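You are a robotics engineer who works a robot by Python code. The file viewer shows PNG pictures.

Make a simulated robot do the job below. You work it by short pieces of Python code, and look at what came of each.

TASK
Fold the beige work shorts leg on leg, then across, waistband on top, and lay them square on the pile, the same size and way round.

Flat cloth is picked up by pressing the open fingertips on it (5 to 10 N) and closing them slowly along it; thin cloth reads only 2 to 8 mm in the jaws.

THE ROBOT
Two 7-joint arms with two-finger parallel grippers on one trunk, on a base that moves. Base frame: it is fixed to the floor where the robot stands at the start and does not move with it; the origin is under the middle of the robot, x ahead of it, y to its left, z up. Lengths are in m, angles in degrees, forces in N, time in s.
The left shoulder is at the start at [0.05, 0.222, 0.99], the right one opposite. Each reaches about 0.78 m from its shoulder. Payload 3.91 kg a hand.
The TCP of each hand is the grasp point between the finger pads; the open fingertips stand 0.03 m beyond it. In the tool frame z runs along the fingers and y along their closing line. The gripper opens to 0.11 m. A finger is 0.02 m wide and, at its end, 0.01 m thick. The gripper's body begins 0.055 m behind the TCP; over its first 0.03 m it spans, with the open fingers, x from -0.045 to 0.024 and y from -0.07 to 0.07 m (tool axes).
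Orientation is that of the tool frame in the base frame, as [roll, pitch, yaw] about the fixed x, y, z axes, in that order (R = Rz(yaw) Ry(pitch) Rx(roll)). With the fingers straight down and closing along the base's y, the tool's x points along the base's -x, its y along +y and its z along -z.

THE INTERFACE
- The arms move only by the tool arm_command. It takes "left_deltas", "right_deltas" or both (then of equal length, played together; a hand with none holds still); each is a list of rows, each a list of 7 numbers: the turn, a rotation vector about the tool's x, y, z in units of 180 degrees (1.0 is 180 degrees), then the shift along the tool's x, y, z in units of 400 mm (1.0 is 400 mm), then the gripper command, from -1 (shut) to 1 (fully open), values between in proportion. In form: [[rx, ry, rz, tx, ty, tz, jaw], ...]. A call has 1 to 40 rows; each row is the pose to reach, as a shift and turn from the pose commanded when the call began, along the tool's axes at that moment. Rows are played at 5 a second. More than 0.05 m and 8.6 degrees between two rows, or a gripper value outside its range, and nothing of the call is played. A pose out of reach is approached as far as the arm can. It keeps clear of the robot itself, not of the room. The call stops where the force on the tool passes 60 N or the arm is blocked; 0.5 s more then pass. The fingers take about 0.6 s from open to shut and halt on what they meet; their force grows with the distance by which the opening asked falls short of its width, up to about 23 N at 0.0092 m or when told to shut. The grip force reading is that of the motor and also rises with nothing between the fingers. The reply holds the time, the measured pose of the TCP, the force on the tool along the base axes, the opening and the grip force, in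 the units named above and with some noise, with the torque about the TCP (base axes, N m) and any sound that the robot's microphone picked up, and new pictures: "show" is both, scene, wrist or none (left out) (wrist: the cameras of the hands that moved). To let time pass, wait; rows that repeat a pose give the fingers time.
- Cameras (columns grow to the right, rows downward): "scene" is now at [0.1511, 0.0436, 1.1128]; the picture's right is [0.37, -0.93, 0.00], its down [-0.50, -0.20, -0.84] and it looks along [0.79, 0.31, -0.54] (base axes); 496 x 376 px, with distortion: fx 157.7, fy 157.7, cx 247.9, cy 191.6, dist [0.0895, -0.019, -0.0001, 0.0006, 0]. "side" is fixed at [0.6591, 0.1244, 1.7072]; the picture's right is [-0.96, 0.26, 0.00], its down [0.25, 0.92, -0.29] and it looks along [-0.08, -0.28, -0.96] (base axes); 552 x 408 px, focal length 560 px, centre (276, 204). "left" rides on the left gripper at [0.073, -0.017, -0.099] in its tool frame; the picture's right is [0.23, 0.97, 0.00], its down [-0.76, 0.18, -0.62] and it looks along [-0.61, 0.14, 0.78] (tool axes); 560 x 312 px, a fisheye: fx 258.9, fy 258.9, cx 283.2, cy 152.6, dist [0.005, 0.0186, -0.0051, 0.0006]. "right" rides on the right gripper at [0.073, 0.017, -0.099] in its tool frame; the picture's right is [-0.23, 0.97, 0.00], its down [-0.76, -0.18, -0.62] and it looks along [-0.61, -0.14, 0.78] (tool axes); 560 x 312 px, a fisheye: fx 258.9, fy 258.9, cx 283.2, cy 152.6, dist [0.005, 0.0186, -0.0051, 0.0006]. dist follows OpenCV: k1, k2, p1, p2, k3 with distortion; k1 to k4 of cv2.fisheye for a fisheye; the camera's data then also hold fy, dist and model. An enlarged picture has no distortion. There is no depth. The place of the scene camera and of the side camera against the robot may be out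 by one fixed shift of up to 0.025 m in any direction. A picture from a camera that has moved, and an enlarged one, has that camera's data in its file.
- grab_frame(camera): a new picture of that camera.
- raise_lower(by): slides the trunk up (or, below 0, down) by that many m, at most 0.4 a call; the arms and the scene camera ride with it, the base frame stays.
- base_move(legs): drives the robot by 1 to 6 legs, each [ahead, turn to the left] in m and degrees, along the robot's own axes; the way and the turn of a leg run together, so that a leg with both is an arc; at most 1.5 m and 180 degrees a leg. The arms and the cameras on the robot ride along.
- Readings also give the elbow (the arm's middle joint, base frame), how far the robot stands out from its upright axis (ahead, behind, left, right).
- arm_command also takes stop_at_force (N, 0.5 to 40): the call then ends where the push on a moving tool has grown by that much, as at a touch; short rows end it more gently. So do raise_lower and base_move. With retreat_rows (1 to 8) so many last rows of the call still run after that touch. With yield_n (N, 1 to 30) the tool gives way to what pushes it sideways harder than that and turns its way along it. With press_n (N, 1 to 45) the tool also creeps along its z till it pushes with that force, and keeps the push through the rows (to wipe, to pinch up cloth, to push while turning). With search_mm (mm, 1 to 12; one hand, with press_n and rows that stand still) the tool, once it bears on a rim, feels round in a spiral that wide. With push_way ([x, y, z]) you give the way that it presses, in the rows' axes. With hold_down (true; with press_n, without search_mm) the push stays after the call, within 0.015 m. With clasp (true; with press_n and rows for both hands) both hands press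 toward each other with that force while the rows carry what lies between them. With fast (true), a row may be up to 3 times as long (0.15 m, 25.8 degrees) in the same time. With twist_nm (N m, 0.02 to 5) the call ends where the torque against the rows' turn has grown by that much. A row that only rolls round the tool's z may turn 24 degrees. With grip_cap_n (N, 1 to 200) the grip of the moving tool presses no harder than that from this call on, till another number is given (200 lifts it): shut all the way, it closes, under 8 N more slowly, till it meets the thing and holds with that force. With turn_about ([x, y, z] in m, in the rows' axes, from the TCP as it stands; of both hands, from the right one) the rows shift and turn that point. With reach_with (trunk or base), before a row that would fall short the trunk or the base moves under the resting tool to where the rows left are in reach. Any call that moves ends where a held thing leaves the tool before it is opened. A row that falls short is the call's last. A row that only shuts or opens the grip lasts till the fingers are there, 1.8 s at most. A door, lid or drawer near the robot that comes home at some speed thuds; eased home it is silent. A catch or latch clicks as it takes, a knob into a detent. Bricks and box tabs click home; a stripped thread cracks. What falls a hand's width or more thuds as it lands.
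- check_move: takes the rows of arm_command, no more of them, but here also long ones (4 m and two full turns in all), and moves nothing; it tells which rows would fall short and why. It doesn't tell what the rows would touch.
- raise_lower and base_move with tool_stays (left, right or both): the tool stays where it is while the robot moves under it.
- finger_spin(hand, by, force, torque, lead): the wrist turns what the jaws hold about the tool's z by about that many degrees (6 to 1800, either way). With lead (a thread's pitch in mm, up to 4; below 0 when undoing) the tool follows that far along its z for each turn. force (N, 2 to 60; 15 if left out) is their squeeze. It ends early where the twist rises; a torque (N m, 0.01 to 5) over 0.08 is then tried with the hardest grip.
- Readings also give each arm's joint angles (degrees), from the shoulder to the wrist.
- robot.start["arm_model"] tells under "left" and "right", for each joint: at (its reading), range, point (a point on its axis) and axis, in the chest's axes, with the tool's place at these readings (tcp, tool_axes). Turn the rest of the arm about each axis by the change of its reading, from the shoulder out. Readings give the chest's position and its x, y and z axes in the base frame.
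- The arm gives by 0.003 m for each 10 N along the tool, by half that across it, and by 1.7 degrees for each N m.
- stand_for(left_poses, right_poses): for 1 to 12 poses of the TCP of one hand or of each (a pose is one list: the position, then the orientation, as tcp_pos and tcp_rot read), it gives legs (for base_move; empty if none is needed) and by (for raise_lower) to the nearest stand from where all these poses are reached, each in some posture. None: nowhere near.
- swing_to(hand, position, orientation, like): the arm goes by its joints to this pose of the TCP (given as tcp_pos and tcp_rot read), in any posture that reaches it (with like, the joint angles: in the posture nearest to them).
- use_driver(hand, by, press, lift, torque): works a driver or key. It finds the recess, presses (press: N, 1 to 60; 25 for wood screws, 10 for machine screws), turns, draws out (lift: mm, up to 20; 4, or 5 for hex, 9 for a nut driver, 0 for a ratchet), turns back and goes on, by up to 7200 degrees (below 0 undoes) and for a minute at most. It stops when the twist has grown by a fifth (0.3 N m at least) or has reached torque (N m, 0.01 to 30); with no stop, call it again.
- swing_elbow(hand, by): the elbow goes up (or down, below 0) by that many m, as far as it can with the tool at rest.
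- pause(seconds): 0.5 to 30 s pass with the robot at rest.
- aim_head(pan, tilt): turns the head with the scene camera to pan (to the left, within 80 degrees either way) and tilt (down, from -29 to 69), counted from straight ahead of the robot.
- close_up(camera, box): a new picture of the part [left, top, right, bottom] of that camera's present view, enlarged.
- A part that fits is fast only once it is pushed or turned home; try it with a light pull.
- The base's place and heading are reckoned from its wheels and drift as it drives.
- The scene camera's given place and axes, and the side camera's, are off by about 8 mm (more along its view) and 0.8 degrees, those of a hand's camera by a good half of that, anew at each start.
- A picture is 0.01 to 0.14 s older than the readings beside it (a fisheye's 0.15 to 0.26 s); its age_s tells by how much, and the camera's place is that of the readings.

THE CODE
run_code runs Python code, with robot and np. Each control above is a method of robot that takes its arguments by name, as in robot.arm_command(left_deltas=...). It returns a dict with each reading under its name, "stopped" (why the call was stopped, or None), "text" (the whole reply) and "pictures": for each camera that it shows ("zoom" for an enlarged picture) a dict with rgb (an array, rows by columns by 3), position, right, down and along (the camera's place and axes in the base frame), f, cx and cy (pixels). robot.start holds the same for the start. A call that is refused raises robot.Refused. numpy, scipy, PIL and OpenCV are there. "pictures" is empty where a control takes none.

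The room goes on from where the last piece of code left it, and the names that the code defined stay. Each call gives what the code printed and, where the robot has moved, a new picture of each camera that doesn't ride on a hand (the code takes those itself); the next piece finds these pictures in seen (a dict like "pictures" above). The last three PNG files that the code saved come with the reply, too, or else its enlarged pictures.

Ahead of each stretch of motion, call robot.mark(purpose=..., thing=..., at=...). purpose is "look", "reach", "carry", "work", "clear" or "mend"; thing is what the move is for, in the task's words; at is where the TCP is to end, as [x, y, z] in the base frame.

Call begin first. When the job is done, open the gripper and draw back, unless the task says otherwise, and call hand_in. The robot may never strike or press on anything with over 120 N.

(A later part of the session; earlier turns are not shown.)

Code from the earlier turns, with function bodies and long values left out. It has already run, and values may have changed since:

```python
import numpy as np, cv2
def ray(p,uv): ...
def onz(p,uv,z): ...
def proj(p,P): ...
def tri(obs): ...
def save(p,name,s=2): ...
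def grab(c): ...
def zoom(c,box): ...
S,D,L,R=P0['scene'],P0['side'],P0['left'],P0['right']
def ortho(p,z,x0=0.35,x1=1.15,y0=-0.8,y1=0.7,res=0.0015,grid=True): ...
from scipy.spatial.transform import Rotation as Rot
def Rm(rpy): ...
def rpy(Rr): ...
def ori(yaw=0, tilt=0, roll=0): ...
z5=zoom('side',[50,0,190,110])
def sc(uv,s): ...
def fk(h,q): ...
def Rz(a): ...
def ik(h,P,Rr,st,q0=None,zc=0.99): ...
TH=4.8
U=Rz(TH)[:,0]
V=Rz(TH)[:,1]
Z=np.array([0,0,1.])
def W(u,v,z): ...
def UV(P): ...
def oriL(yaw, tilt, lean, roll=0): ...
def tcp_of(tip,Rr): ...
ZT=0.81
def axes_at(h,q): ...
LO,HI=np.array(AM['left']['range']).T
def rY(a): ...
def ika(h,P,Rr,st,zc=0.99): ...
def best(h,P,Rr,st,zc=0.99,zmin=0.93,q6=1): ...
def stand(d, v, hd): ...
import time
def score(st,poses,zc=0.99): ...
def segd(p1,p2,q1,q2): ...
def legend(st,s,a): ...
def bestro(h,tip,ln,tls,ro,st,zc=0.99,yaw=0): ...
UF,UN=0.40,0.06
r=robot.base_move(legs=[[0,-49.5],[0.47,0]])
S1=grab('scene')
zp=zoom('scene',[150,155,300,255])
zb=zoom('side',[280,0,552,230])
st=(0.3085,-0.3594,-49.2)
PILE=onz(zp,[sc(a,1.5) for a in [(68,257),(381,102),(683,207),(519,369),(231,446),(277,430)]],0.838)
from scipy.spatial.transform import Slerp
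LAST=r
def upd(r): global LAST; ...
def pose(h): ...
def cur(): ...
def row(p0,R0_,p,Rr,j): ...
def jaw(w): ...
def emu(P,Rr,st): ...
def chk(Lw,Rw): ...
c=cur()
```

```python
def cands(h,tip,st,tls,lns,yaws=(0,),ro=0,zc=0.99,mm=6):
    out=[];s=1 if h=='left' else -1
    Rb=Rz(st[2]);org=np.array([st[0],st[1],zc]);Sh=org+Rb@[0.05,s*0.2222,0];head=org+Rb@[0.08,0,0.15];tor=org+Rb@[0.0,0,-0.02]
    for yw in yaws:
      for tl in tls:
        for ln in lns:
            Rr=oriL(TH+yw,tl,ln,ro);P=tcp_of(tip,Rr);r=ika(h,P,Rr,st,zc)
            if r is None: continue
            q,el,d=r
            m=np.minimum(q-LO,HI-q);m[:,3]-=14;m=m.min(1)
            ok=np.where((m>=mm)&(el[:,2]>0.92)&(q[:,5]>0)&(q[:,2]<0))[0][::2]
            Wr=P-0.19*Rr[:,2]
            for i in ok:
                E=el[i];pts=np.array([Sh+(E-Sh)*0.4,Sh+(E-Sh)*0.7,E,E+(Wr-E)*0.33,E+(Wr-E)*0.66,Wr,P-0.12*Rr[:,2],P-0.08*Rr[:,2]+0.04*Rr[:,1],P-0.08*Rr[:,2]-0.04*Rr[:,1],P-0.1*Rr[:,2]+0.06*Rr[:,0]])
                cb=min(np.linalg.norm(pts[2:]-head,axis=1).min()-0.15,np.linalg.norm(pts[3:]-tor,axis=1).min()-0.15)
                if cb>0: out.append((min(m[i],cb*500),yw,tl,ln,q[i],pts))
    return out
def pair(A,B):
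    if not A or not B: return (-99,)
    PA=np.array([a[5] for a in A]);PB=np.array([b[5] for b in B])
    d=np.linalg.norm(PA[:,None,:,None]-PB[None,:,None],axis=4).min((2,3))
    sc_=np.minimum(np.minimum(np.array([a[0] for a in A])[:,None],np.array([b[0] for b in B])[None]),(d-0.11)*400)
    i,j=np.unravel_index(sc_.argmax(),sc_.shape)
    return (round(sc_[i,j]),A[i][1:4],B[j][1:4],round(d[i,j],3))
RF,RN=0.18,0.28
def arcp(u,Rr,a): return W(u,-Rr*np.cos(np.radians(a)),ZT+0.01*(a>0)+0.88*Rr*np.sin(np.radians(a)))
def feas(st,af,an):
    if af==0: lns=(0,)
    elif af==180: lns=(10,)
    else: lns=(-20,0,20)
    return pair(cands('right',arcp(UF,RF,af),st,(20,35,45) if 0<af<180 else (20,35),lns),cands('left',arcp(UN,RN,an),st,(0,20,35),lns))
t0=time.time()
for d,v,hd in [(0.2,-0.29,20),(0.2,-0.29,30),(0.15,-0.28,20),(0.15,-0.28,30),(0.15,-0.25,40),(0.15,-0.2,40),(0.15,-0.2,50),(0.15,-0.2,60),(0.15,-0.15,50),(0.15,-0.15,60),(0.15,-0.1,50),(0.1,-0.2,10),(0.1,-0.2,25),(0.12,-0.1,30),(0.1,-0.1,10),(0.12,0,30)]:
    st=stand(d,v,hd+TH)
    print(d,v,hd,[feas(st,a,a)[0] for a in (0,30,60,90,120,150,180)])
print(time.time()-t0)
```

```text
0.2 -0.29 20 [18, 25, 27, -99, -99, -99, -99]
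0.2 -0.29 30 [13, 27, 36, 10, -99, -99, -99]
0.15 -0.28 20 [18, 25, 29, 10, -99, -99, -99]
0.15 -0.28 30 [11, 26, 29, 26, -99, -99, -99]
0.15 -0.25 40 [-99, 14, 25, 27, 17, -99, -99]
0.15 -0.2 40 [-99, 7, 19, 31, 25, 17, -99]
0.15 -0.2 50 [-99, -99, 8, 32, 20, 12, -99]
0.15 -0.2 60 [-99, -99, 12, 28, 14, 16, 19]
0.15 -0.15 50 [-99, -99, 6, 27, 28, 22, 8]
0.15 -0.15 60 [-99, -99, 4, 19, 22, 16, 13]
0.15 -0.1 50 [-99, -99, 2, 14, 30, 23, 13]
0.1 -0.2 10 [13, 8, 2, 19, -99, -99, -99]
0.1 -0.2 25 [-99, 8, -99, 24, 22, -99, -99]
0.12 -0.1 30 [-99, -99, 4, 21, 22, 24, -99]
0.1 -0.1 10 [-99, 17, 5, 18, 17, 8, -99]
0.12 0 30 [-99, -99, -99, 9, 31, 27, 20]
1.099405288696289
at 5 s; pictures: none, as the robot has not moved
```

```python
for hd,adv in ((25,0.0),(28,0.0),(25,0.025)):
    s0=legend((c[0],c[1],hd+TH),adv,0);s1=legend((s0[0],s0[1],60+TH),0.11-adv,0)
    for s_,a in ((s0,0),(s0,40),(s0,75),(s1,75),(s1,120),(s1,150),(s1,180)): print('  ',a,feas(s_,a,a))
    ww=[(s0,0,0.08,(35,0),(20,0)),(s0,0,0,(35,0),(20,0)),(s0,40,0,(35,0),(20,0)),(s0,75,0,(40,-15),(20,15)),(legend((s0[0],s0[1],60+TH),0,0),75,0,(40,-15),(20,15)),(s1,75,0,(40,-15),(20,15)),(s1,120,0,(35,-5),(25,15)),(s1,150,0,(35,5),(30,15)),(s1,180,0,(35,12),(35,12))]
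    Rw=[(arcp(UF,RF,a)+dz*Z,oriL(TH,*o),s_) for s_,a,dz,o,_ in ww];Lw=[(arcp(UN,RN,a)+dz*Z,oriL(TH,*o),s_) for s_,a,dz,_,o in ww]
    print(hd,adv,chk(Lw,Rw))
```

```text
0 (16, (0, 35, 0), (0, 20, 0), np.float64(0.161))
   40 (29, (0, 35, -20), (0, 0, 20), np.float64(0.182))
   75 (23, (0, 45, -20), (0, 20, 0), np.float64(0.188))
   75 (19, (0, 20, -20), (0, 20, 20), np.float64(0.288))
   120 (15, (0, 20, -20), (0, 35, -20), np.float64(0.307))
   150 (16, (0, 20, -20), (0, 20, 20), np.float64(0.307))
   180 (16, (0, 35, 10), (0, 35, 10), np.float64(0.288))
25 0.0 left hand would fall short: row 8, 9 (row 8: joint 7 at its end (1 is at the shoulder); short by 0.056 m and 2.0 degrees; another posture of the arm reaches the last pose; with reach_with the robot looks for a place from which the rows are in reach)
   0 (15, (0, 20, 0), (0, 35, 0), np.float64(0.158))
   40 (30, (0, 35, -20), (0, 0, 20), np.float64(0.186))
   75 (30, (0, 45, -20), (0, 20, 20), np.float64(0.216))
   75 (19, (0, 20, -20), (0, 20, 20), np.float64(0.288))
   120 (15, (0, 20, -20), (0, 35, -20), np.float64(0.307))
   150 (16, (0, 20, -20), (0, 20, 20), np.float64(0.307))
   180 (16, (0, 35, 10), (0, 35, 10), np.float64(0.288))
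28 0.0 left hand would fall short: row 8, 9 (row 8: joint 7 at its end (1 is at the shoulder); short by 0.056 m and 2.0 degrees; another posture of the arm reaches the last pose; with reach_with the robot looks for a place from which the rows are in reach)
   0 (15, (0, 20, 0), (0, 20, 0), np.float64(0.157))
   40 (35, (0, 20, -20), (0, 0, 20), np.float64(0.204))
   75 (31, (0, 45, -20), (0, 20, 20), np.float64(0.226))
   75 (17, (0, 20, -20), (0, 20, 20), np.float64(0.294))
   120 (14, (0, 20, -20), (0, 35, -20), np.float64(0.307))
   150 (18, (0, 20, -20), (0, 35, 20), np.float64(0.327))
   180 (20, (0, 35, 10), (0, 35, 10), np.float64(0.288))
25 0.025 left hand would fall short: row 8, 9 (row 8: joint 7 at its end (1 is at the shoulder); short by 0.063 m and 3.0 degrees; another posture of the arm reaches the last pose; with reach_with the robot looks for a place from which the rows are in reach)
at 5 s; pictures: scene, side
```

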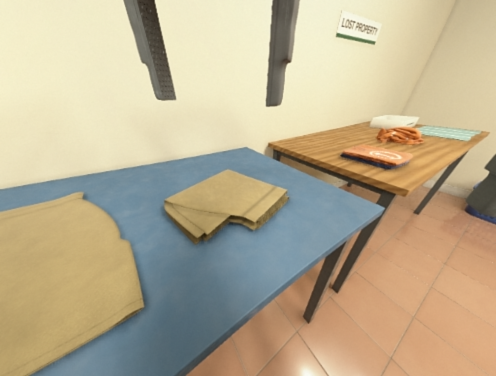

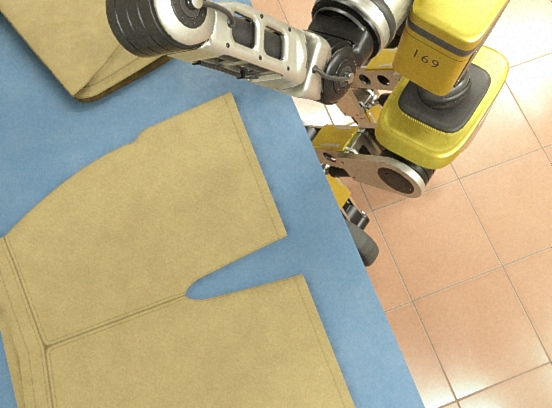

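```python
hd,adv=28,0
s0=legend((c[0],c[1],hd+TH),adv,0);s1=legend((s0[0],s0[1],60+TH),0.11-adv,0)
ww=[(s0,0,0.08,(35,0),(20,0)),(s0,0,0,(35,0),(20,0)),(s0,40,0,(35,0),(20,0)),(s0,75,0,(40,-15),(20,15)),(legend((s0[0],s0[1],60+TH),0,0),75,0,(40,-15),(20,15)),(s1,75,0,(40,-15),(20,15)),(s1,120,0,(35,-5),(25,15)),(s1,150,0,(35,5),(30,15)),(s1,180,0,(35,12),(35,12))]
for h,u,Rr_,k in (('left',UN,RN,4),('right',UF,RF,3)):
  for ro in (0,180):
    q=None
    for w in ww:
        Rr=oriL(TH,*w[k],ro);P=tcp_of(arcp(u,Rr_,w[1])+w[2]*Z,Rr)
        m,qq,el=best(h,P,Rr,w[0]);print(h,ro,w[1],round(m),qq,el)
for ro,sg in ((180,1),(180,-1)):
    Rw=[(arcp(UF,RF,a)+dz*Z,oriL(TH,*o),s_) for s_,a,dz,o,_ in ww];Lw=[(arcp(UN,RN,a)+dz*Z,oriL(TH,*o,180),s_) for s_,a,dz,_,o in ww]
    Lw=[(arcp(UN,RN,0)+0.2*Z,oriL(TH,10,0,90*sg),s0)]+Lw;Rw=[Rw[0]]+Rw
    print(sg,chk(Lw,Rw))
```

```text
left 0 0 15 [ 118.   -8.  -91.   97.  -83.   78. -101.] [ 0.48 -0.06  1.13]
left 0 0 14 [  97.   -9.  -90.  101. -103.   85.  -96.] [ 0.51 -0.05  1.03]
left 0 40 27 [ 130.    4.  -91.   96.  -68.   79. -115.] [ 0.42 -0.02  1.18]
left 0 75 32 [ 129.   29.  -90.   91.  -56.   83. -138.] [0.34 0.08 1.16]
left 0 75 11 [ 122.  -12.  -78.   55.  -57.   87. -161.] [ 0.3  -0.04  1.15]
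left 0 75 18 [ 142.   -5.  -91.   78.  -34.   70. -153.] [0.3  0.02 1.22]
left 0 120 11 [ 147.   -2. -136.   69.    2.   66.  160.] [0.27 0.03 1.23]
left 0 150 16 [ 128.    8. -131.   66.  -14.   58.  154.] [0.26 0.11 1.16]
left 0 180 21 [ 111.   15. -126.   71.  -31.   42.  151.] [0.24 0.16 1.08]
left 180 0 15 [118.  -8. -91.  97. -83.  78.  79.] [ 0.48 -0.06  1.13]
left 180 0 14 [  97.   -9.  -90.  101. -103.   85.   84.] [ 0.51 -0.05  1.03]
left 180 40 27 [130.   4. -91.  96. -68.  79.  65.] [ 0.42 -0.02  1.18]
left 180 75 36 [134.  29. -97.  91. -51.  79.  39.] [0.33 0.07 1.18]
left 180 75 12 [128. -11. -88.  55. -46.  83.  15.] [ 0.3  -0.05  1.17]
left 180 75 18 [142.  -5. -91.  78. -34.  70.  27.] [0.3  0.02 1.22]
left 180 120 32 [120.   9. -88.  69. -52.  80.   8.] [0.26 0.12 1.14]
left 180 150 39 [107.  16. -91.  66. -58.  72.  -6.] [0.24 0.16 1.07]
left 180 180 44 [ 91.  21. -90.  71. -71.  58. -11.] [0.22 0.18 0.99]
right 0 0 38 [ 109.   24. -109.   64. -103.   74. -110.] [ 0.75 -0.46  1.07]
right 0 0 43 [  97.   26. -103.   66. -114.   72. -105.] [ 0.76 -0.47  1.02]
right 0 40 36 [ 109.   14. -106.   50. -100.   77. -116.] [ 0.74 -0.41  1.08]
right 0 75 18 [ 115.   -2. -127.   32.  -74.   61. -114.] [ 0.69 -0.35  1.1 ]
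right 0 75 32 [ 128.   60. -115.   85. -111.   81.  -92.] [ 0.81 -0.39  1.08]
right 0 75 21 [ 144.   79. -120.  111. -113.   93.  -90.] [ 0.86 -0.38  1.04]
right 0 120 26 [ 128.   46. -121.   79. -100.   86.  -92.] [ 0.84 -0.23  1.12]
right 0 150 28 [ 112.   29. -118.   55. -100.   87.  -99.] [ 0.8  -0.13  1.08]
right 0 180 22 [ 100.   17. -122.   36.  -98.   84. -105.] [ 0.77 -0.08  1.03]
right 180 0 38 [ 109.   24. -109.   64. -103.   74.   70.] [ 0.75 -0.46  1.07]
right 180 0 43 [  97.   26. -103.   66. -114.   72.   75.] [ 0.76 -0.47  1.02]
right 180 40 36 [ 109.   14. -106.   50. -100.   77.   64.] [ 0.74 -0.41  1.08]
right 180 75 18 [ 115.   -2. -127.   32.  -74.   61.   66.] [ 0.69 -0.35  1.1 ]
right 180 75 32 [ 128.   60. -115.   85. -111.   81.   88.] [ 0.81 -0.39  1.08]
right 180 75 21 [ 144.   79. -120.  111. -113.   93.   90.] [ 0.86 -0.38  1.04]
right 180 120 26 [ 128.   46. -121.   79. -100.   86.   88.] [ 0.84 -0.23  1.12]
right 180 150 28 [ 112.   29. -118.   55. -100.   87.   81.] [ 0.8  -0.13  1.08]
right 180 180 22 [ 100.   17. -122.   36.  -98.   84.   75.] [ 0.77 -0.08  1.03]
1 left hand would fall short: row 1, 2 (row 1: joint 6, 7 at its end (1 is at the shoulder); short by 0.076 m and 28.0 degrees; another posture of the arm reaches the last pose; with reach_with the robot looks for a place from which the rows are in reach)
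-1 every row is in reach
at 5 s; pictures: scene, side
```

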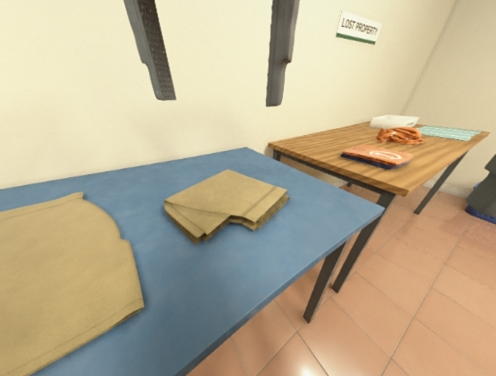

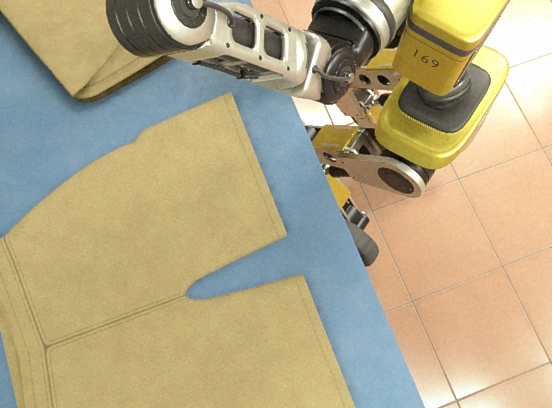

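```python
robot.mark(purpose='reach',thing='beige work shorts',at=[0.64,-0.32,0.95])
r=upd(robot.base_move(legs=[[0,82]]));print(r['robot x, y, heading'],r['stopped'])
robot.mark(purpose='look',thing='beige work shorts',at=r['left_tcp_pos'])
r=upd(robot.aim_head(pan=-10,tilt=40));print(r['text'])
S2=grab('scene');D2=grab('side')
save(S2,'a.png',2)
save(ortho(S2,0.815,0.4,1.15,-0.8,0.45,0.00125),'b.png',1)
```

```text
[0.3068, -0.3676, 32.3] None
clock: 10.6
left_tcp_pos: [0.4848, -0.0698, 1.1234]
left_tcp_rot: [-179.9, 0.0, -147.9]
left_force: [0.0, 0.5, 0.4]
left_moment: [-0.08, -0.01, 0.02]
left_gripper_width: 0.11
left_gripper_force: 0.1
left_joint angles: [157.4, 35.7, -111.2, 97.2, -35.0, 105.4, -121.1]
left_elbow: [0.235, 0.043, 1.221]
right_tcp_pos: [0.6453, -0.3141, 1.0521]
right_tcp_rot: [180.0, 0.0, -147.9]
right_force: [1.2, -0.2, -0.4]
right_moment: [0.12, 0.23, 0.02]
right_gripper_width: 0.11
right_gripper_force: 0.0
right_joint angles: [145.4, 39.4, -104.0, 109.1, -43.2, 98.1, -112.3]
right_elbow: [0.68, -0.595, 1.187]
trunk travel left (down, up): [-0.232, 0.25]
robot x, y, heading: [0.3068, -0.3675, 32.3]
stands out: [0.36, 0.29, 0.45, 0.46]
chest position: [0.3072, -0.3613, 0.9905]
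chest axes: [[0.8474, 0.5309, 0.0], [-0.5309, 0.8474, 0.0], [0.0, 0.0, 1.0]]
head pan, tilt: [-10.0, 40.1]
at 11 s; pictures: scene, side, a.png, b.png
```

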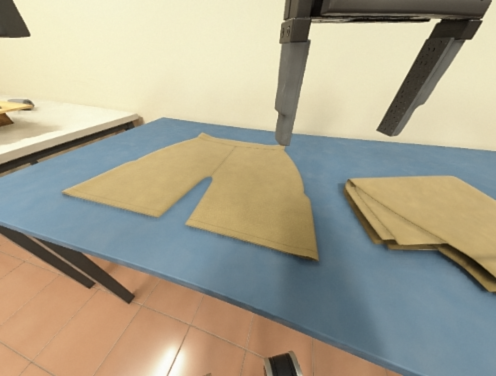

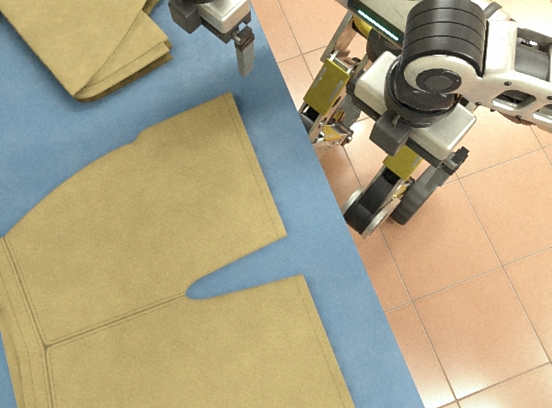

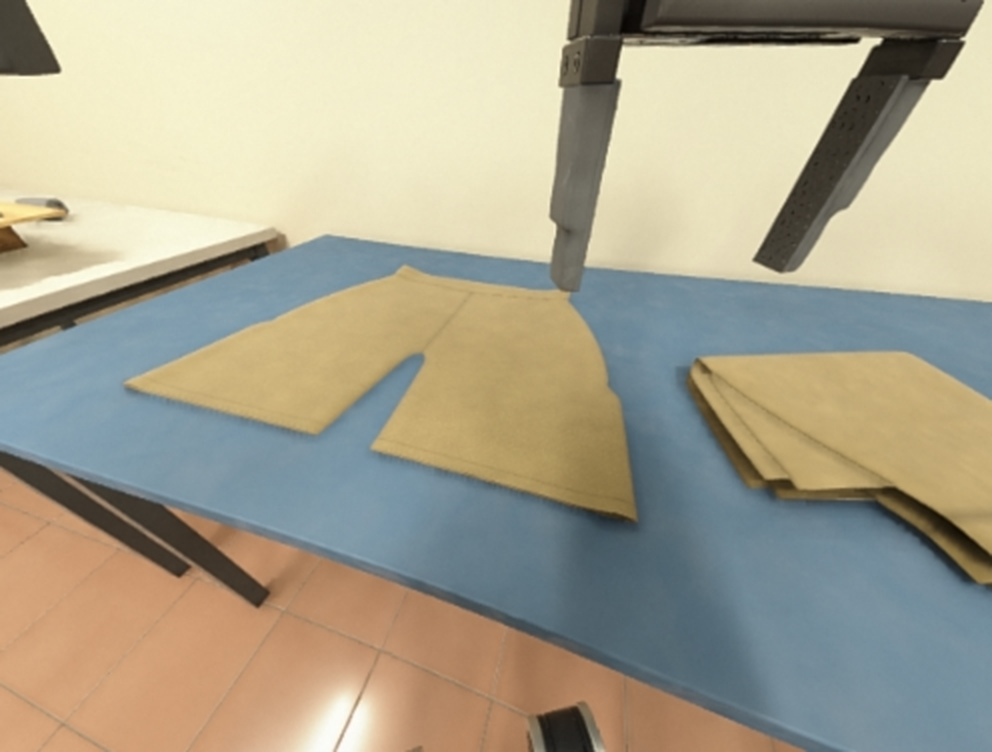

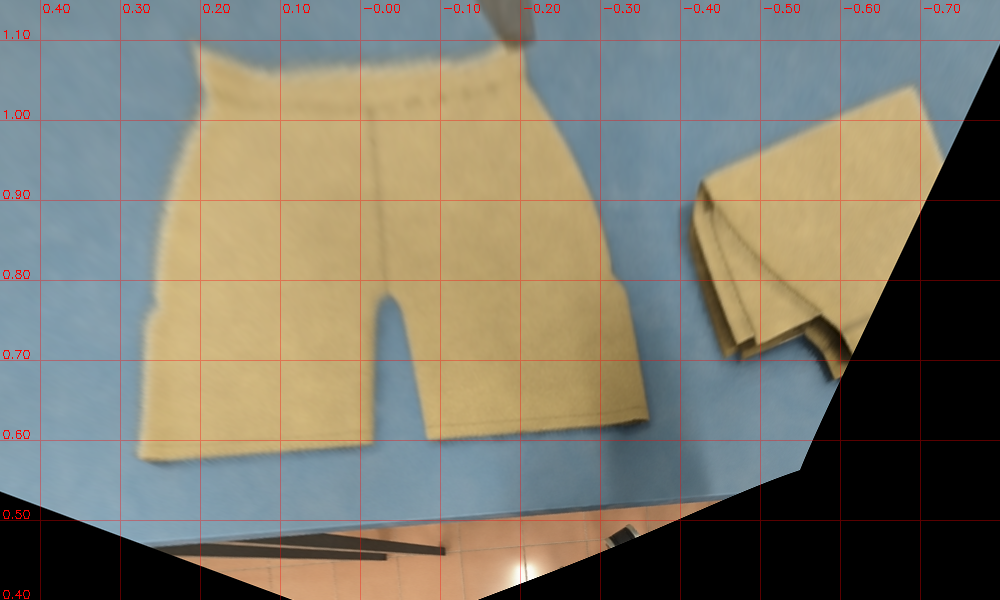

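```python
def tips(h,w=None):
    p,Rr=pose(h);w=LAST[h+'_gripper_width'] if w is None else w
    return [np.array([p+Rr@[x,s*(w/2+y),0.03] for x,y in ((-0.01,0),(0.01,0),(0.01,0.01),(-0.01,0.01))]) for s in (-1,1)]
def over(p,polys,s=2,col=(255,0,0),closed=True):
    im=cv2.resize(p['rgb'],None,fx=s,fy=s,interpolation=cv2.INTER_CUBIC)
    for P in polys:
        uv=(proj(p,P)+0.5)*s-0.5;cv2.polylines(im,[np.round(np.clip(uv,-5000,5000)*8).astype(np.int32)],closed,col,1,cv2.LINE_AA,3)
    return im
za=zoom('side',[200,20,300,100]);zc_=zoom('scene',[260,100,420,160])
save(over(za,tips('right')),'a.png',1);save(over(zc_,tips('right')),'b.png',1)
def smooth(t): return t*t*(3-2*t)
def interp(way,n,ease=True):
    # way: list of (pos,R,jaw); smooth path through the waypoints, n rows
    from scipy.interpolate import PchipInterpolator
    P=np.array([w[0] for w in way]);Rs=Rot.from_matrix([w[1] for w in way]);J=np.array([w[2] for w in way],float)
    if len(way[0])>3: s=np.array([w[3] for w in way],float)
    else:
        d=np.maximum(np.linalg.norm(np.diff(P,axis=0),axis=1)/0.04,np.degrees((Rs[:-1].inv()*Rs[1:]).magnitude())/7.5)+1e-3
        s=np.r_[0,np.cumsum(d)]
    s=s/s[-1];t=np.arange(1,n+1)/n
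    if ease: t=0.6*t+0.4*smooth(t)
    t=np.clip(t,0,1)
    Pi=PchipInterpolator(s,P)(t);Ri=Slerp(s,Rs)(t).as_matrix();Ji=np.interp(t,s,J)
    return list(zip(Pi,Ri,Ji))
JW={'left':1.0,'right':1.0}
def build(ways,n=None,ease=True,vmax=0.045):
    for nn in ([n] if n else range(1,41)):
        kw={};ok=True
        for h,way in ways.items():
            p0,r0=pose(h);w0=(p0,r0,JW[h])+((0,) if len(way[0])>3 else ())
            pts=interp([w0]+list(way),nn,ease);pp,pr=p0,r0
            for p,Rr,j in pts:
                if np.linalg.norm(p-pp)>vmax or np.degrees(Rot.from_matrix(pr.T@Rr).magnitude())>8.3: ok=False
                pp,pr=p,Rr
            kw[h+'_deltas']=[row(p0,r0,*x) for x in pts]
        if ok: return kw
    raise ValueError('too long')
def brief(r):
    print('t',r['clock'],'stopped',r['stopped'])
    for h in ('left','right'):
        p=np.array(r[h+'_tcp_pos']);Rr=Rm(r[h+'_tcp_rot']);t=p+0.03*Rr[:,2]
        print(' ',h,'tcp',p,'tip uv',UV(t).round(4),'z %.4f'%t[2],'rot',r[h+'_tcp_rot'],'F',r[h+'_force'],'w',r[h+'_gripper_width'],r[h+'_gripper_force'],'q',r[h+'_joint angles'],'el',r[h+'_elbow'])
def play(kw,**opt):
    r=upd(robot.arm_command(**kw,**opt))
    for k,v in kw.items(): JW[k.split('_')[0]]=v[-1][6]
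    brief(r);return r
def wp(tip,Rr,w,*s): return (tcp_of(tip,Rr),Rr,jaw(w) if w>0 else -1)+tuple(s)
RL0=oriL(TH,18,0,180);RR0=oriL(TH,28,0,180)
ways={'right':[wp(W(0.24,-0.24,1.0),oriL(TH+14,14,0,90),0.085,0.5),wp(W(0.40,-0.17,0.885),RR0,0.06,1)],
      'left':[wp(W(-0.03,-0.08,1.04),oriL(TH+14,9,0,-90),0.085,0.5),wp(W(0.06,-0.265,0.885),RL0,0.06,1)]}
kw=build(ways);print(len(kw['left_deltas']),robot.check_move(**kw)['text'])
```

```text
31 right hand would fall short: row 26, 27, 28, 29, 30, 31 (row 26: the arm is stretched; short by 0.008 m and 191.0 degrees; another posture of the arm reaches the last pose; with reach_with the robot looks for a place from which the rows are in reach)
at 11 s; pictures: scene, side, a.png, b.png
```

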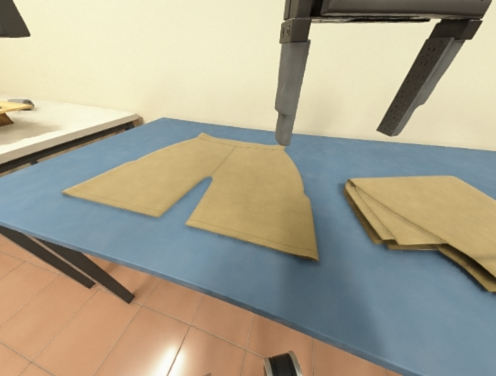

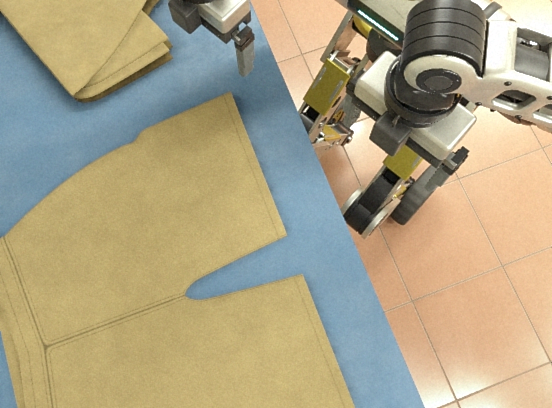

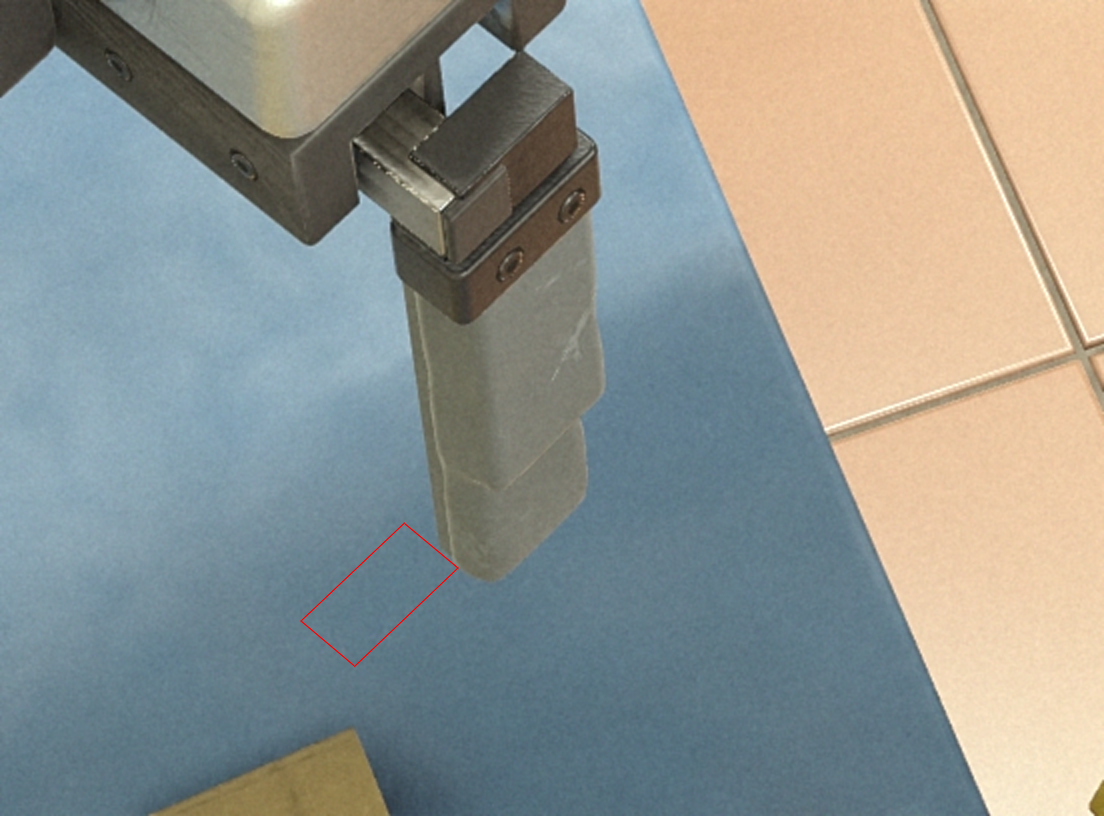

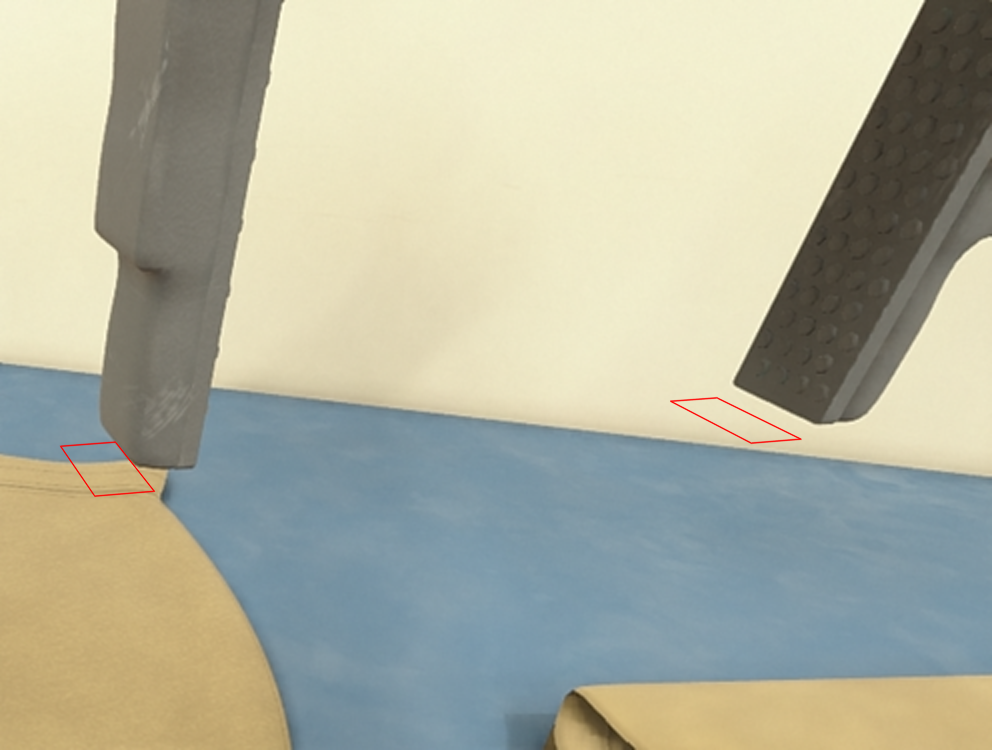

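```python
O=np.array([0.602,-0.039,0])
def unwrap(rows):
    prev=np.zeros(3);out=[]
    for r_ in rows:
        v=np.array(r_[:3]);n=np.linalg.norm(v)
        if n>1e-6:
            alt=v-2*v/n
            if np.linalg.norm(alt-prev)<np.linalg.norm(v-prev): v=alt
        prev=v;out.append([float(x) for x in list(v)+list(r_[3:])])
    return out
_build=build
def build(*a,**k): return {h:unwrap(v) for h,v in _build(*a,**k).items()}
def chk(Lw,Rw):
    kw={}
    for h,ws in (('left',Lw),('right',Rw)):
        if ws is None: continue
        p0,r0=pose(h);kw[h+'_deltas']=unwrap([row(p0,r0,*emu(tcp_of(t,Rr),Rr,s_),1) for t,Rr,s_ in ws])
    try: return robot.check_move(**kw)['text']
    except robot.Refused as e: return 'REF '+str(e)
c=cur();print(UV([c[0],c[1],0]))
RF,RN=0.16,0.25;UF,UN=0.405,0.06;ZT=0.808
for hd,drv in ((58,0.13),(55,0.13),(60,0.14)):
    s0=c;sm=(c[0],c[1],hd+TH);s1=legend(sm,drv,0);print(UV([s1[0],s1[1],0]))
    ww=[(s0,0,0.07,(30,0),(18,0)),(s0,0,0,(30,0),(18,0)),(s0,40,0,(36,-8),(18,5)),(s0,70,0,(42,-18),(20,15)),(sm,70,0,(42,-18),(20,15)),(s1,70,0,(42,-18),(20,15)),(s1,120,0,(35,-5),(22,18)),(s1,150,0,(35,5),(25,20)),(s1,180,0,(35,15),(28,25))]
    Rw=[(arcp(UF,RF,a)+dz*Z,oriL(TH,*o,180),s_) for s_,a,dz,o,_ in ww];Lw=[(arcp(UN,RN,a)+dz*Z,oriL(TH,*o,180),s_) for s_,a,dz,_,o in ww]
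    Lw=[(W(-0.03,-0.08,1.04),oriL(TH+14,9,0,-90),s0)]+Lw;Rw=[(W(0.22,-0.24,1.0),oriL(TH+14,18,0,90),s0)]+Rw
    print(hd,chk(Lw,Rw))
```

```text
[-0.32165286 -0.3026462 ]
[-0.25276336 -0.19239995]
58 every row is in reach
[-0.24708793 -0.19615644]
55 every row is in reach
[-0.25165286 -0.18140265]
60 left hand would fall short: row 7 (row 7: the arm would meet the robot's body; short by 0.01 m and 0.0 degrees; another posture of the arm reaches the last pose; with reach_with the robot looks for a place from which the rows are in reach)
at 11 s; pictures: scene, side
```

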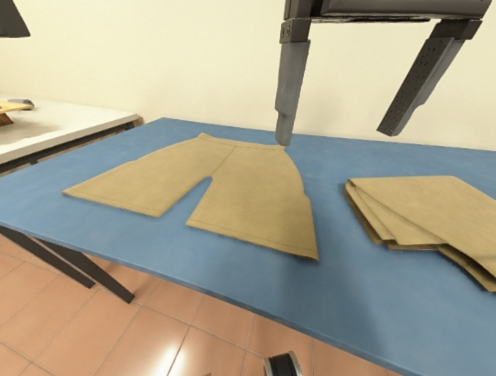

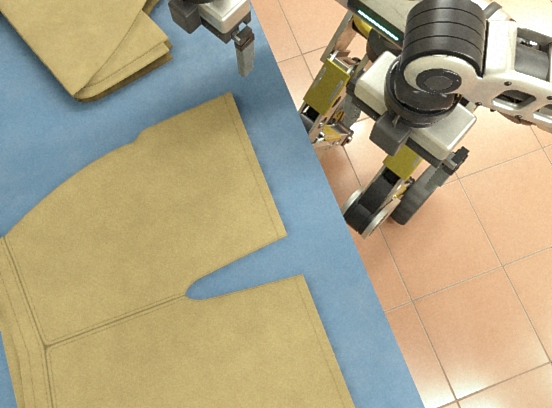

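```python
RL0=oriL(TH,18,0,180);RR0=oriL(TH,30,0,180)
ways={'right':[wp(W(0.23,-0.24,0.99),oriL(TH+14,18,0,90),0.085,0.55),wp(W(0.405,-0.168,0.865),RR0,0.06,1)],
      'left':[wp(W(-0.04,-0.1,1.02),oriL(TH+14,9,0,-90),0.085,0.5),wp(W(0.06,-0.262,0.865),RL0,0.06,1)]}
kw=build(ways);t=robot.check_move(**kw)['text'];print(len(kw['left_deltas']),t)
if 'every row' in t:
    robot.mark(purpose='reach',thing='beige work shorts, right leg',at=W(0.06,-0.262,0.895).tolist())
    r=play(kw)
    HL,HR=grab('left'),grab('right');save(HL,'a.png',2);save(HR,'b.png',2)
```

```text
33 every row is in reach
t 17.9 stopped None
  left tcp [ 0.6744 -0.2961  0.8931] tip uv [ 0.06   -0.2623] z 0.8646 rot [180.0, -18.2, 4.8] F [-0.2, 0.6, 1.2] w 0.0601 0.0 q [144.9, -15.2, -119.3, 95.9, -47.2, 46.0, 60.1] el [0.426, -0.136, 1.217]
  right tcp [ 1.0043 -0.1739  0.8908] tip uv [ 0.4045 -0.168 ] z 0.8647 rot [-179.8, -29.7, 4.9] F [1.4, -0.8, -1.9] w 0.0589 0.1 q [107.7, 11.5, -123.5, 41.0, -80.6, 66.7, 56.1] el [0.731, -0.408, 1.07]
at 18 s; pictures: scene, side, a.png, b.png
```

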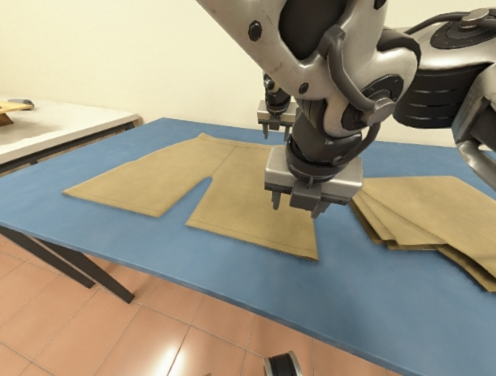

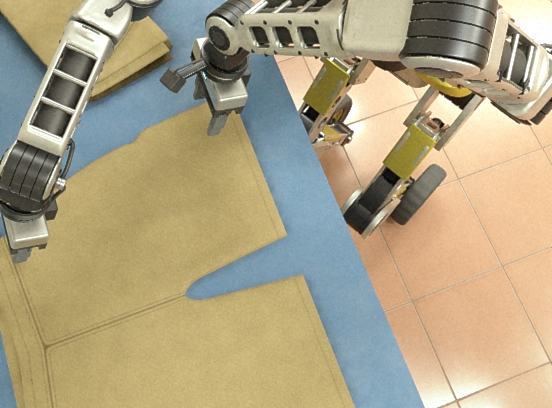

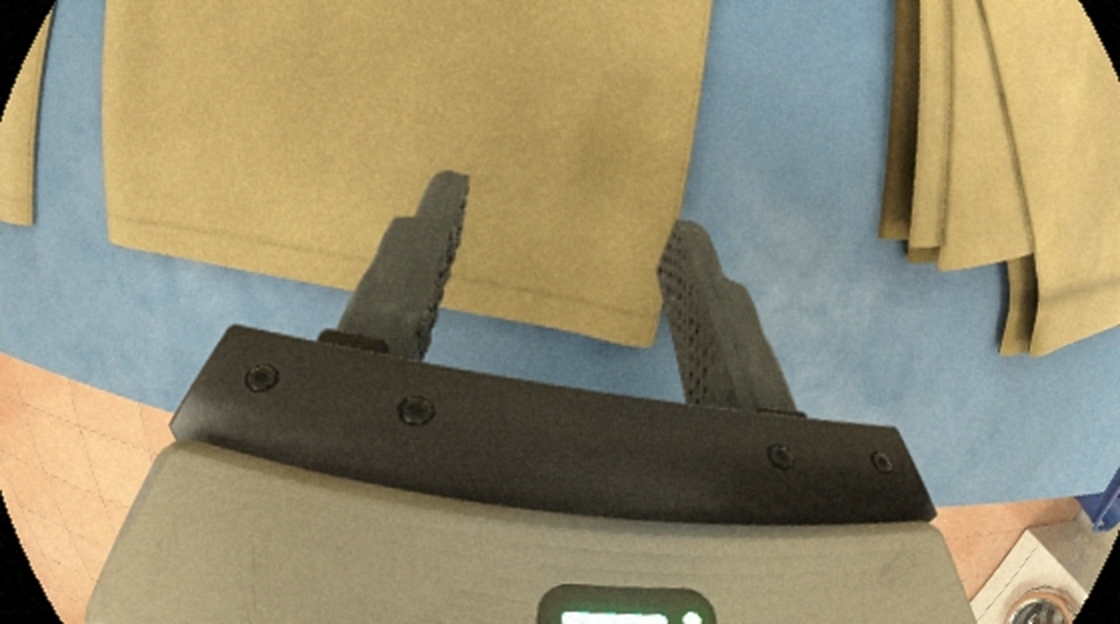

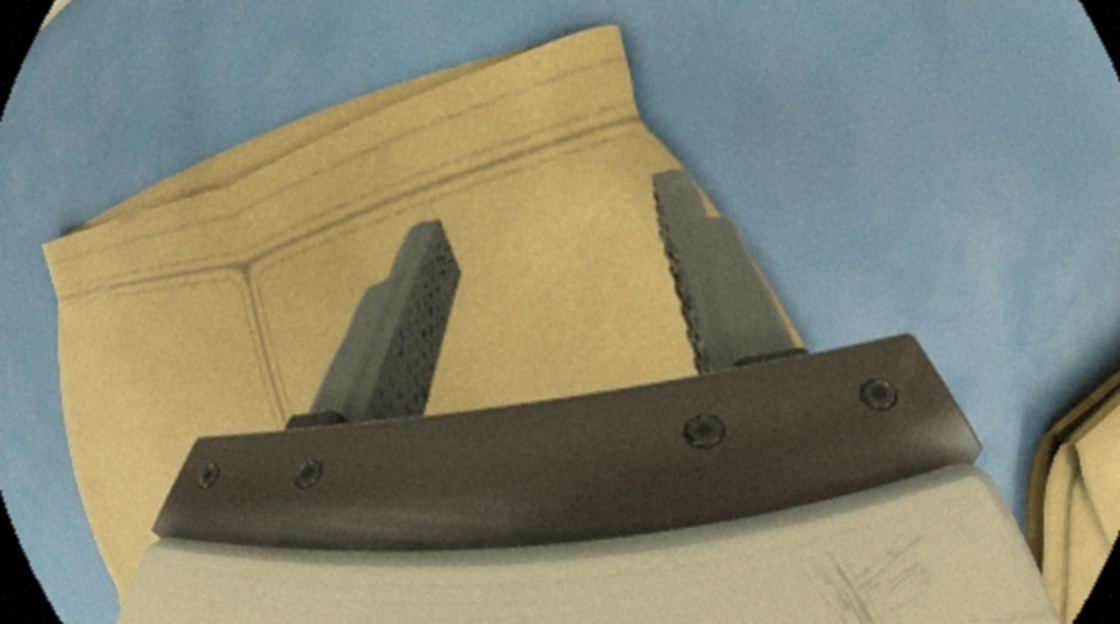

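```python
def orthoUV(p,z,u0,u1,v0,v1,res=0.0005,polys=(),st=0.05):
    us=np.arange(u1,u0,-res);vs=np.arange(v1,v0,-res);A,B=np.meshgrid(us,vs,indexing='ij')
    P=O+A.reshape(-1,1)*U+B.reshape(-1,1)*V+z*Z
    uv=proj(p,P).astype(np.float32)
    im=cv2.remap(p['rgb'],uv[:,0].reshape(A.shape),uv[:,1].reshape(A.shape),cv2.INTER_CUBIC);ov=im.copy()
    for x in np.arange(np.ceil(u0/st)*st,u1,st):
        r=int(round((u1-x)/res));cv2.line(ov,(0,r),(im.shape[1],r),(255,0,0),1)
        for i in (im,ov):cv2.putText(i,'%.2f'%x,(2,r-2),0,0.4,(255,0,0),1)
    for y in np.arange(np.ceil(v0/st)*st,v1,st):
        c_=int(round((v1-y)/res));cv2.line(ov,(c_,0),(c_,im.shape[0]),(255,0,0),1)
        for i in (im,ov):cv2.putText(i,'%.2f'%y,(c_+2,12),0,0.4,(255,0,0),1)
    im=cv2.addWeighted(im,0.7,ov,0.3,0)
    for P in polys:
        q=UV(P);px=np.stack([(v1-q[:,1])/res,(u1-q[:,0])/res],1);cv2.polylines(im,[np.round(px*8).astype(np.int32)],True,(0,255,0),1,cv2.LINE_AA,3)
    return im
save(orthoUV(HL,0.812,-0.1,0.2,-0.4,0.06,polys=tips('left')),'a.png',1)
save(orthoUV(HR,0.812,0.25,0.55,-0.3,0.25,polys=tips('right')),'b.png',1)
save(np.vstack([over(HL,tips('left'),2),over(HR,tips('right'),2)]),'c.png',0.8)
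D3=dict(D);D3['position']=D['position']+[0.02,0.005,0]
print(tri([(HL,sc((652,348),2)),(D3,(231,92))]),tri([(HL,sc((110,244),2)),(D3,(286,235))]),tri([(HR,sc((247,266),2)),(D3,(45,346))]))
print(tri([(HL,sc((110,244),2)),(S2,sc((371,449),2))]))
```

```text
(array([ 0.62914796, -0.35894664,  0.79765242]), [0.0003, 0.0003]) (array([ 0.60602356, -0.07733009,  0.79881857]), [0.0011, 0.0011]) (array([ 1.02055229, -0.00376966,  0.80390128]), [0.0036, 0.0036])
(array([ 0.60790555, -0.0771191 ,  0.80078971]), [0.0014, 0.0014])
at 18 s; pictures: a.png, b.png, c.png
```

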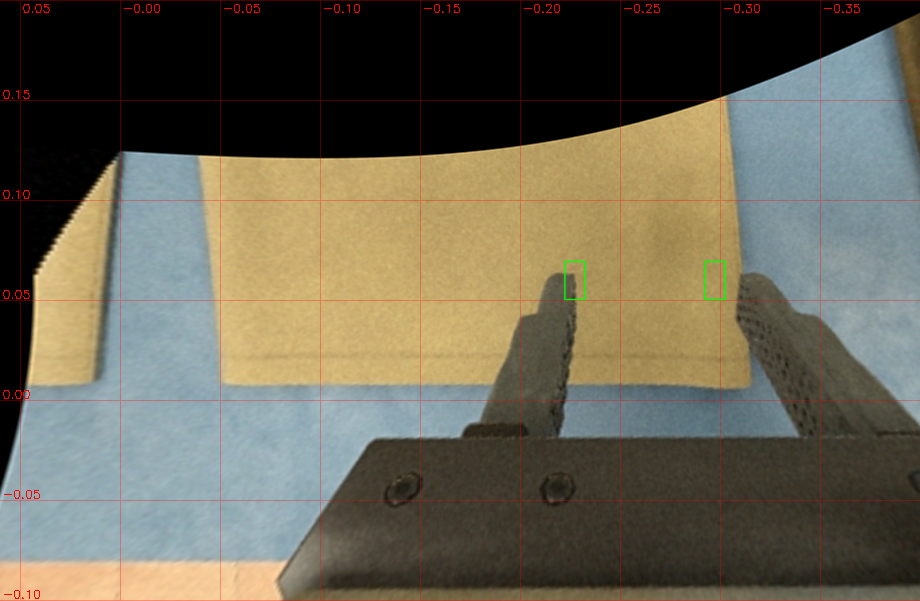

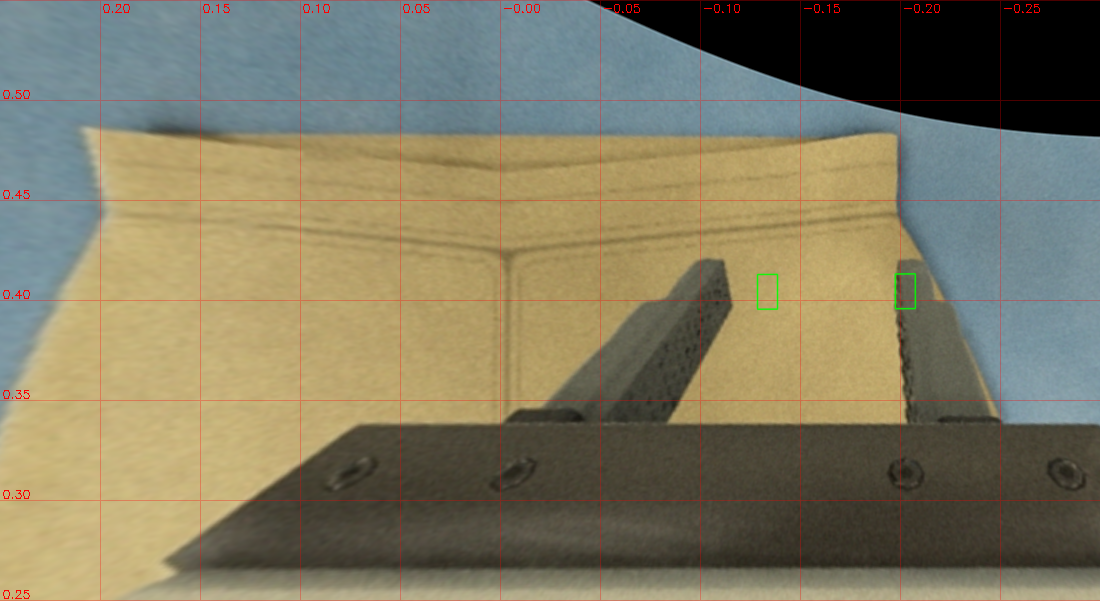

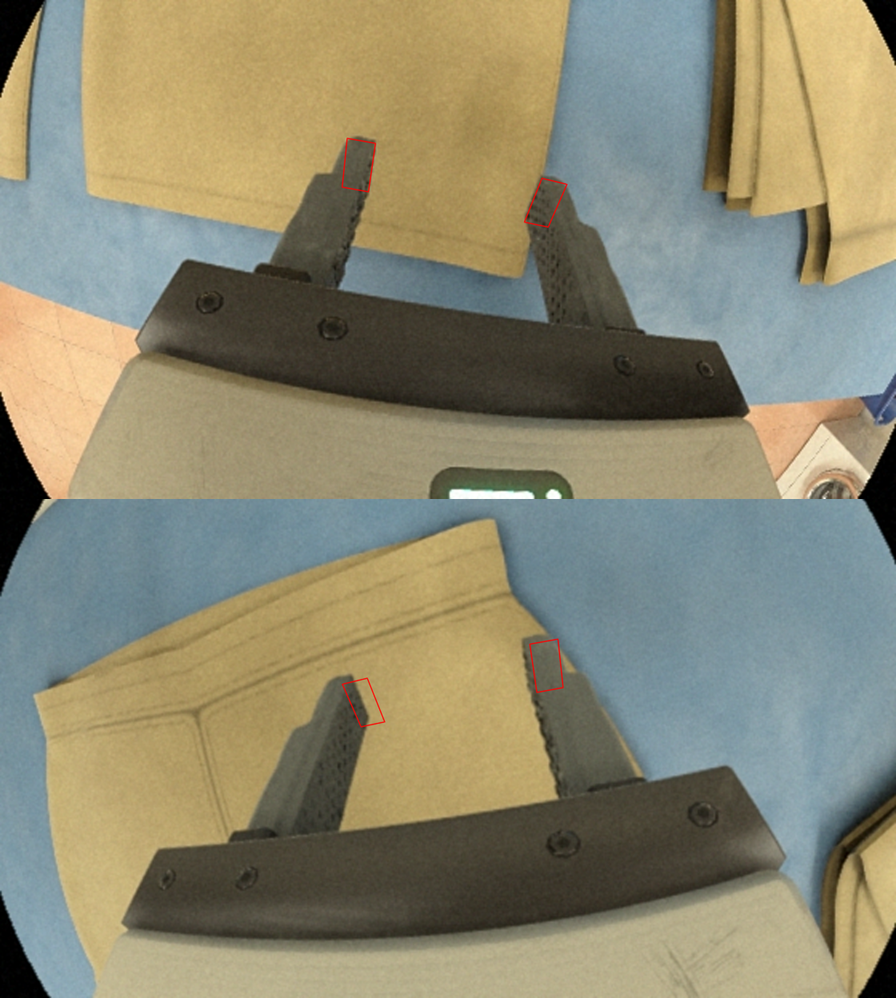

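```python
robot.mark(purpose='reach',thing='beige work shorts, right leg',at=W(0.06,-0.269,0.83).tolist())
kw=build({'right':[wp(W(0.408,-0.176,0.82),RR0,0.06)],'left':[wp(W(0.06,-0.269,0.817),RL0,0.06)]},n=4)
r=play(kw)
pw=[-np.sin(np.radians(24)),0,np.cos(np.radians(24))]
still=[[0,0,0,0,0,0,jaw(0.06)]]*6
r=play({'left_deltas':still,'right_deltas':still},press_n=7,push_way=pw);print(r['text'])
HL,HR=grab('left'),grab('right');save(HL,'a.png',2);save(HR,'b.png',2)
```

```text
t 19.1 stopped None
  left tcp [ 0.6749 -0.3029  0.8456] tip uv [ 0.0597 -0.2691] z 0.8170 rot [-180.0, -17.8, 4.8] F [-0.2, -0.5, 1.7] w 0.0601 0.0 q [135.3, -16.5, -118.2, 96.7, -61.2, 46.2, 70.4] el [0.458, -0.124, 1.183]
  right tcp [ 1.0089 -0.1817  0.8459] tip uv [ 0.4087 -0.1765] z 0.8200 rot [179.7, -30.4, 4.6] F [1.6, -1.8, -0.2] w 0.0589 0.0 q [104.6, 13.0, -125.6, 44.3, -83.2, 61.9, 60.1] el [0.738, -0.414, 1.053]
t 20.6 stopped None
  left tcp [ 0.6736 -0.3027  0.8381] tip uv [ 0.0585 -0.2688] z 0.8096 rot [179.9, -17.9, 4.8] F [-0.5, -0.5, 1.7] w 0.0601 0.0 q [134.9, -17.1, -119.1, 97.1, -61.9, 44.9, 71.3] el [0.46, -0.126, 1.181]
  right tcp [ 1.0103 -0.1817  0.8328] tip uv [ 0.4102 -0.1765] z 0.8070 rot [179.9, -30.7, 4.5] F [1.1, -2.2, 6.0] w 0.0589 0.0 q [103.1, 12.9, -125.9, 44.0, -83.9, 60.4, 60.8] el [0.739, -0.413, 1.045]
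clock: 20.6
left_tcp_pos: [0.6736, -0.3027, 0.8381]
left_tcp_rot: [179.9, -17.9, 4.8]
left_force: [-0.5, -0.5, 1.7]
left_mean force: [-1.13, 0.18, 1.94]
left_moment: [0.09, -0.04, 0.13]
left_gripper_width: 0.0601
left_gripper_force: 0.0
left_joint angles: [134.9, -17.1, -119.1, 97.1, -61.9, 44.9, 71.3]
left_elbow: [0.46, -0.126, 1.181]
right_tcp_pos: [1.0103, -0.1817, 0.8328]
right_tcp_rot: [179.9, -30.7, 4.5]
right_force: [1.1, -2.2, 6.0]
right_mean force: [1.46, -1.78, 1.0]
right_moment: [0.08, 0.23, 0.18]
right_gripper_width: 0.0589
right_gripper_force: 0.0
right_joint angles: [103.1, 12.9, -125.9, 44.0, -83.9, 60.4, 60.8]
right_elbow: [0.739, -0.413, 1.045]
left joints allow a turn about the tool's z of: [250.0, -30.0]
right joints allow a turn about the tool's z of: [110.0, -230.0]
trunk travel left (down, up): [-0.232, 0.25]
robot x, y, heading: [0.3067, -0.3676, 32.3]
stands out: [0.73, 0.29, 0.29, 0.35]
chest position: [0.3065, -0.3616, 0.9903]
chest axes: [[0.8475, 0.5308, 0.001], [-0.5308, 0.8475, -0.0003], [-0.001, -0.0003, 1.0]]
head pan, tilt: [-10.1, 40.1]
at 21 s; pictures: scene, side, a.png, b.png
```

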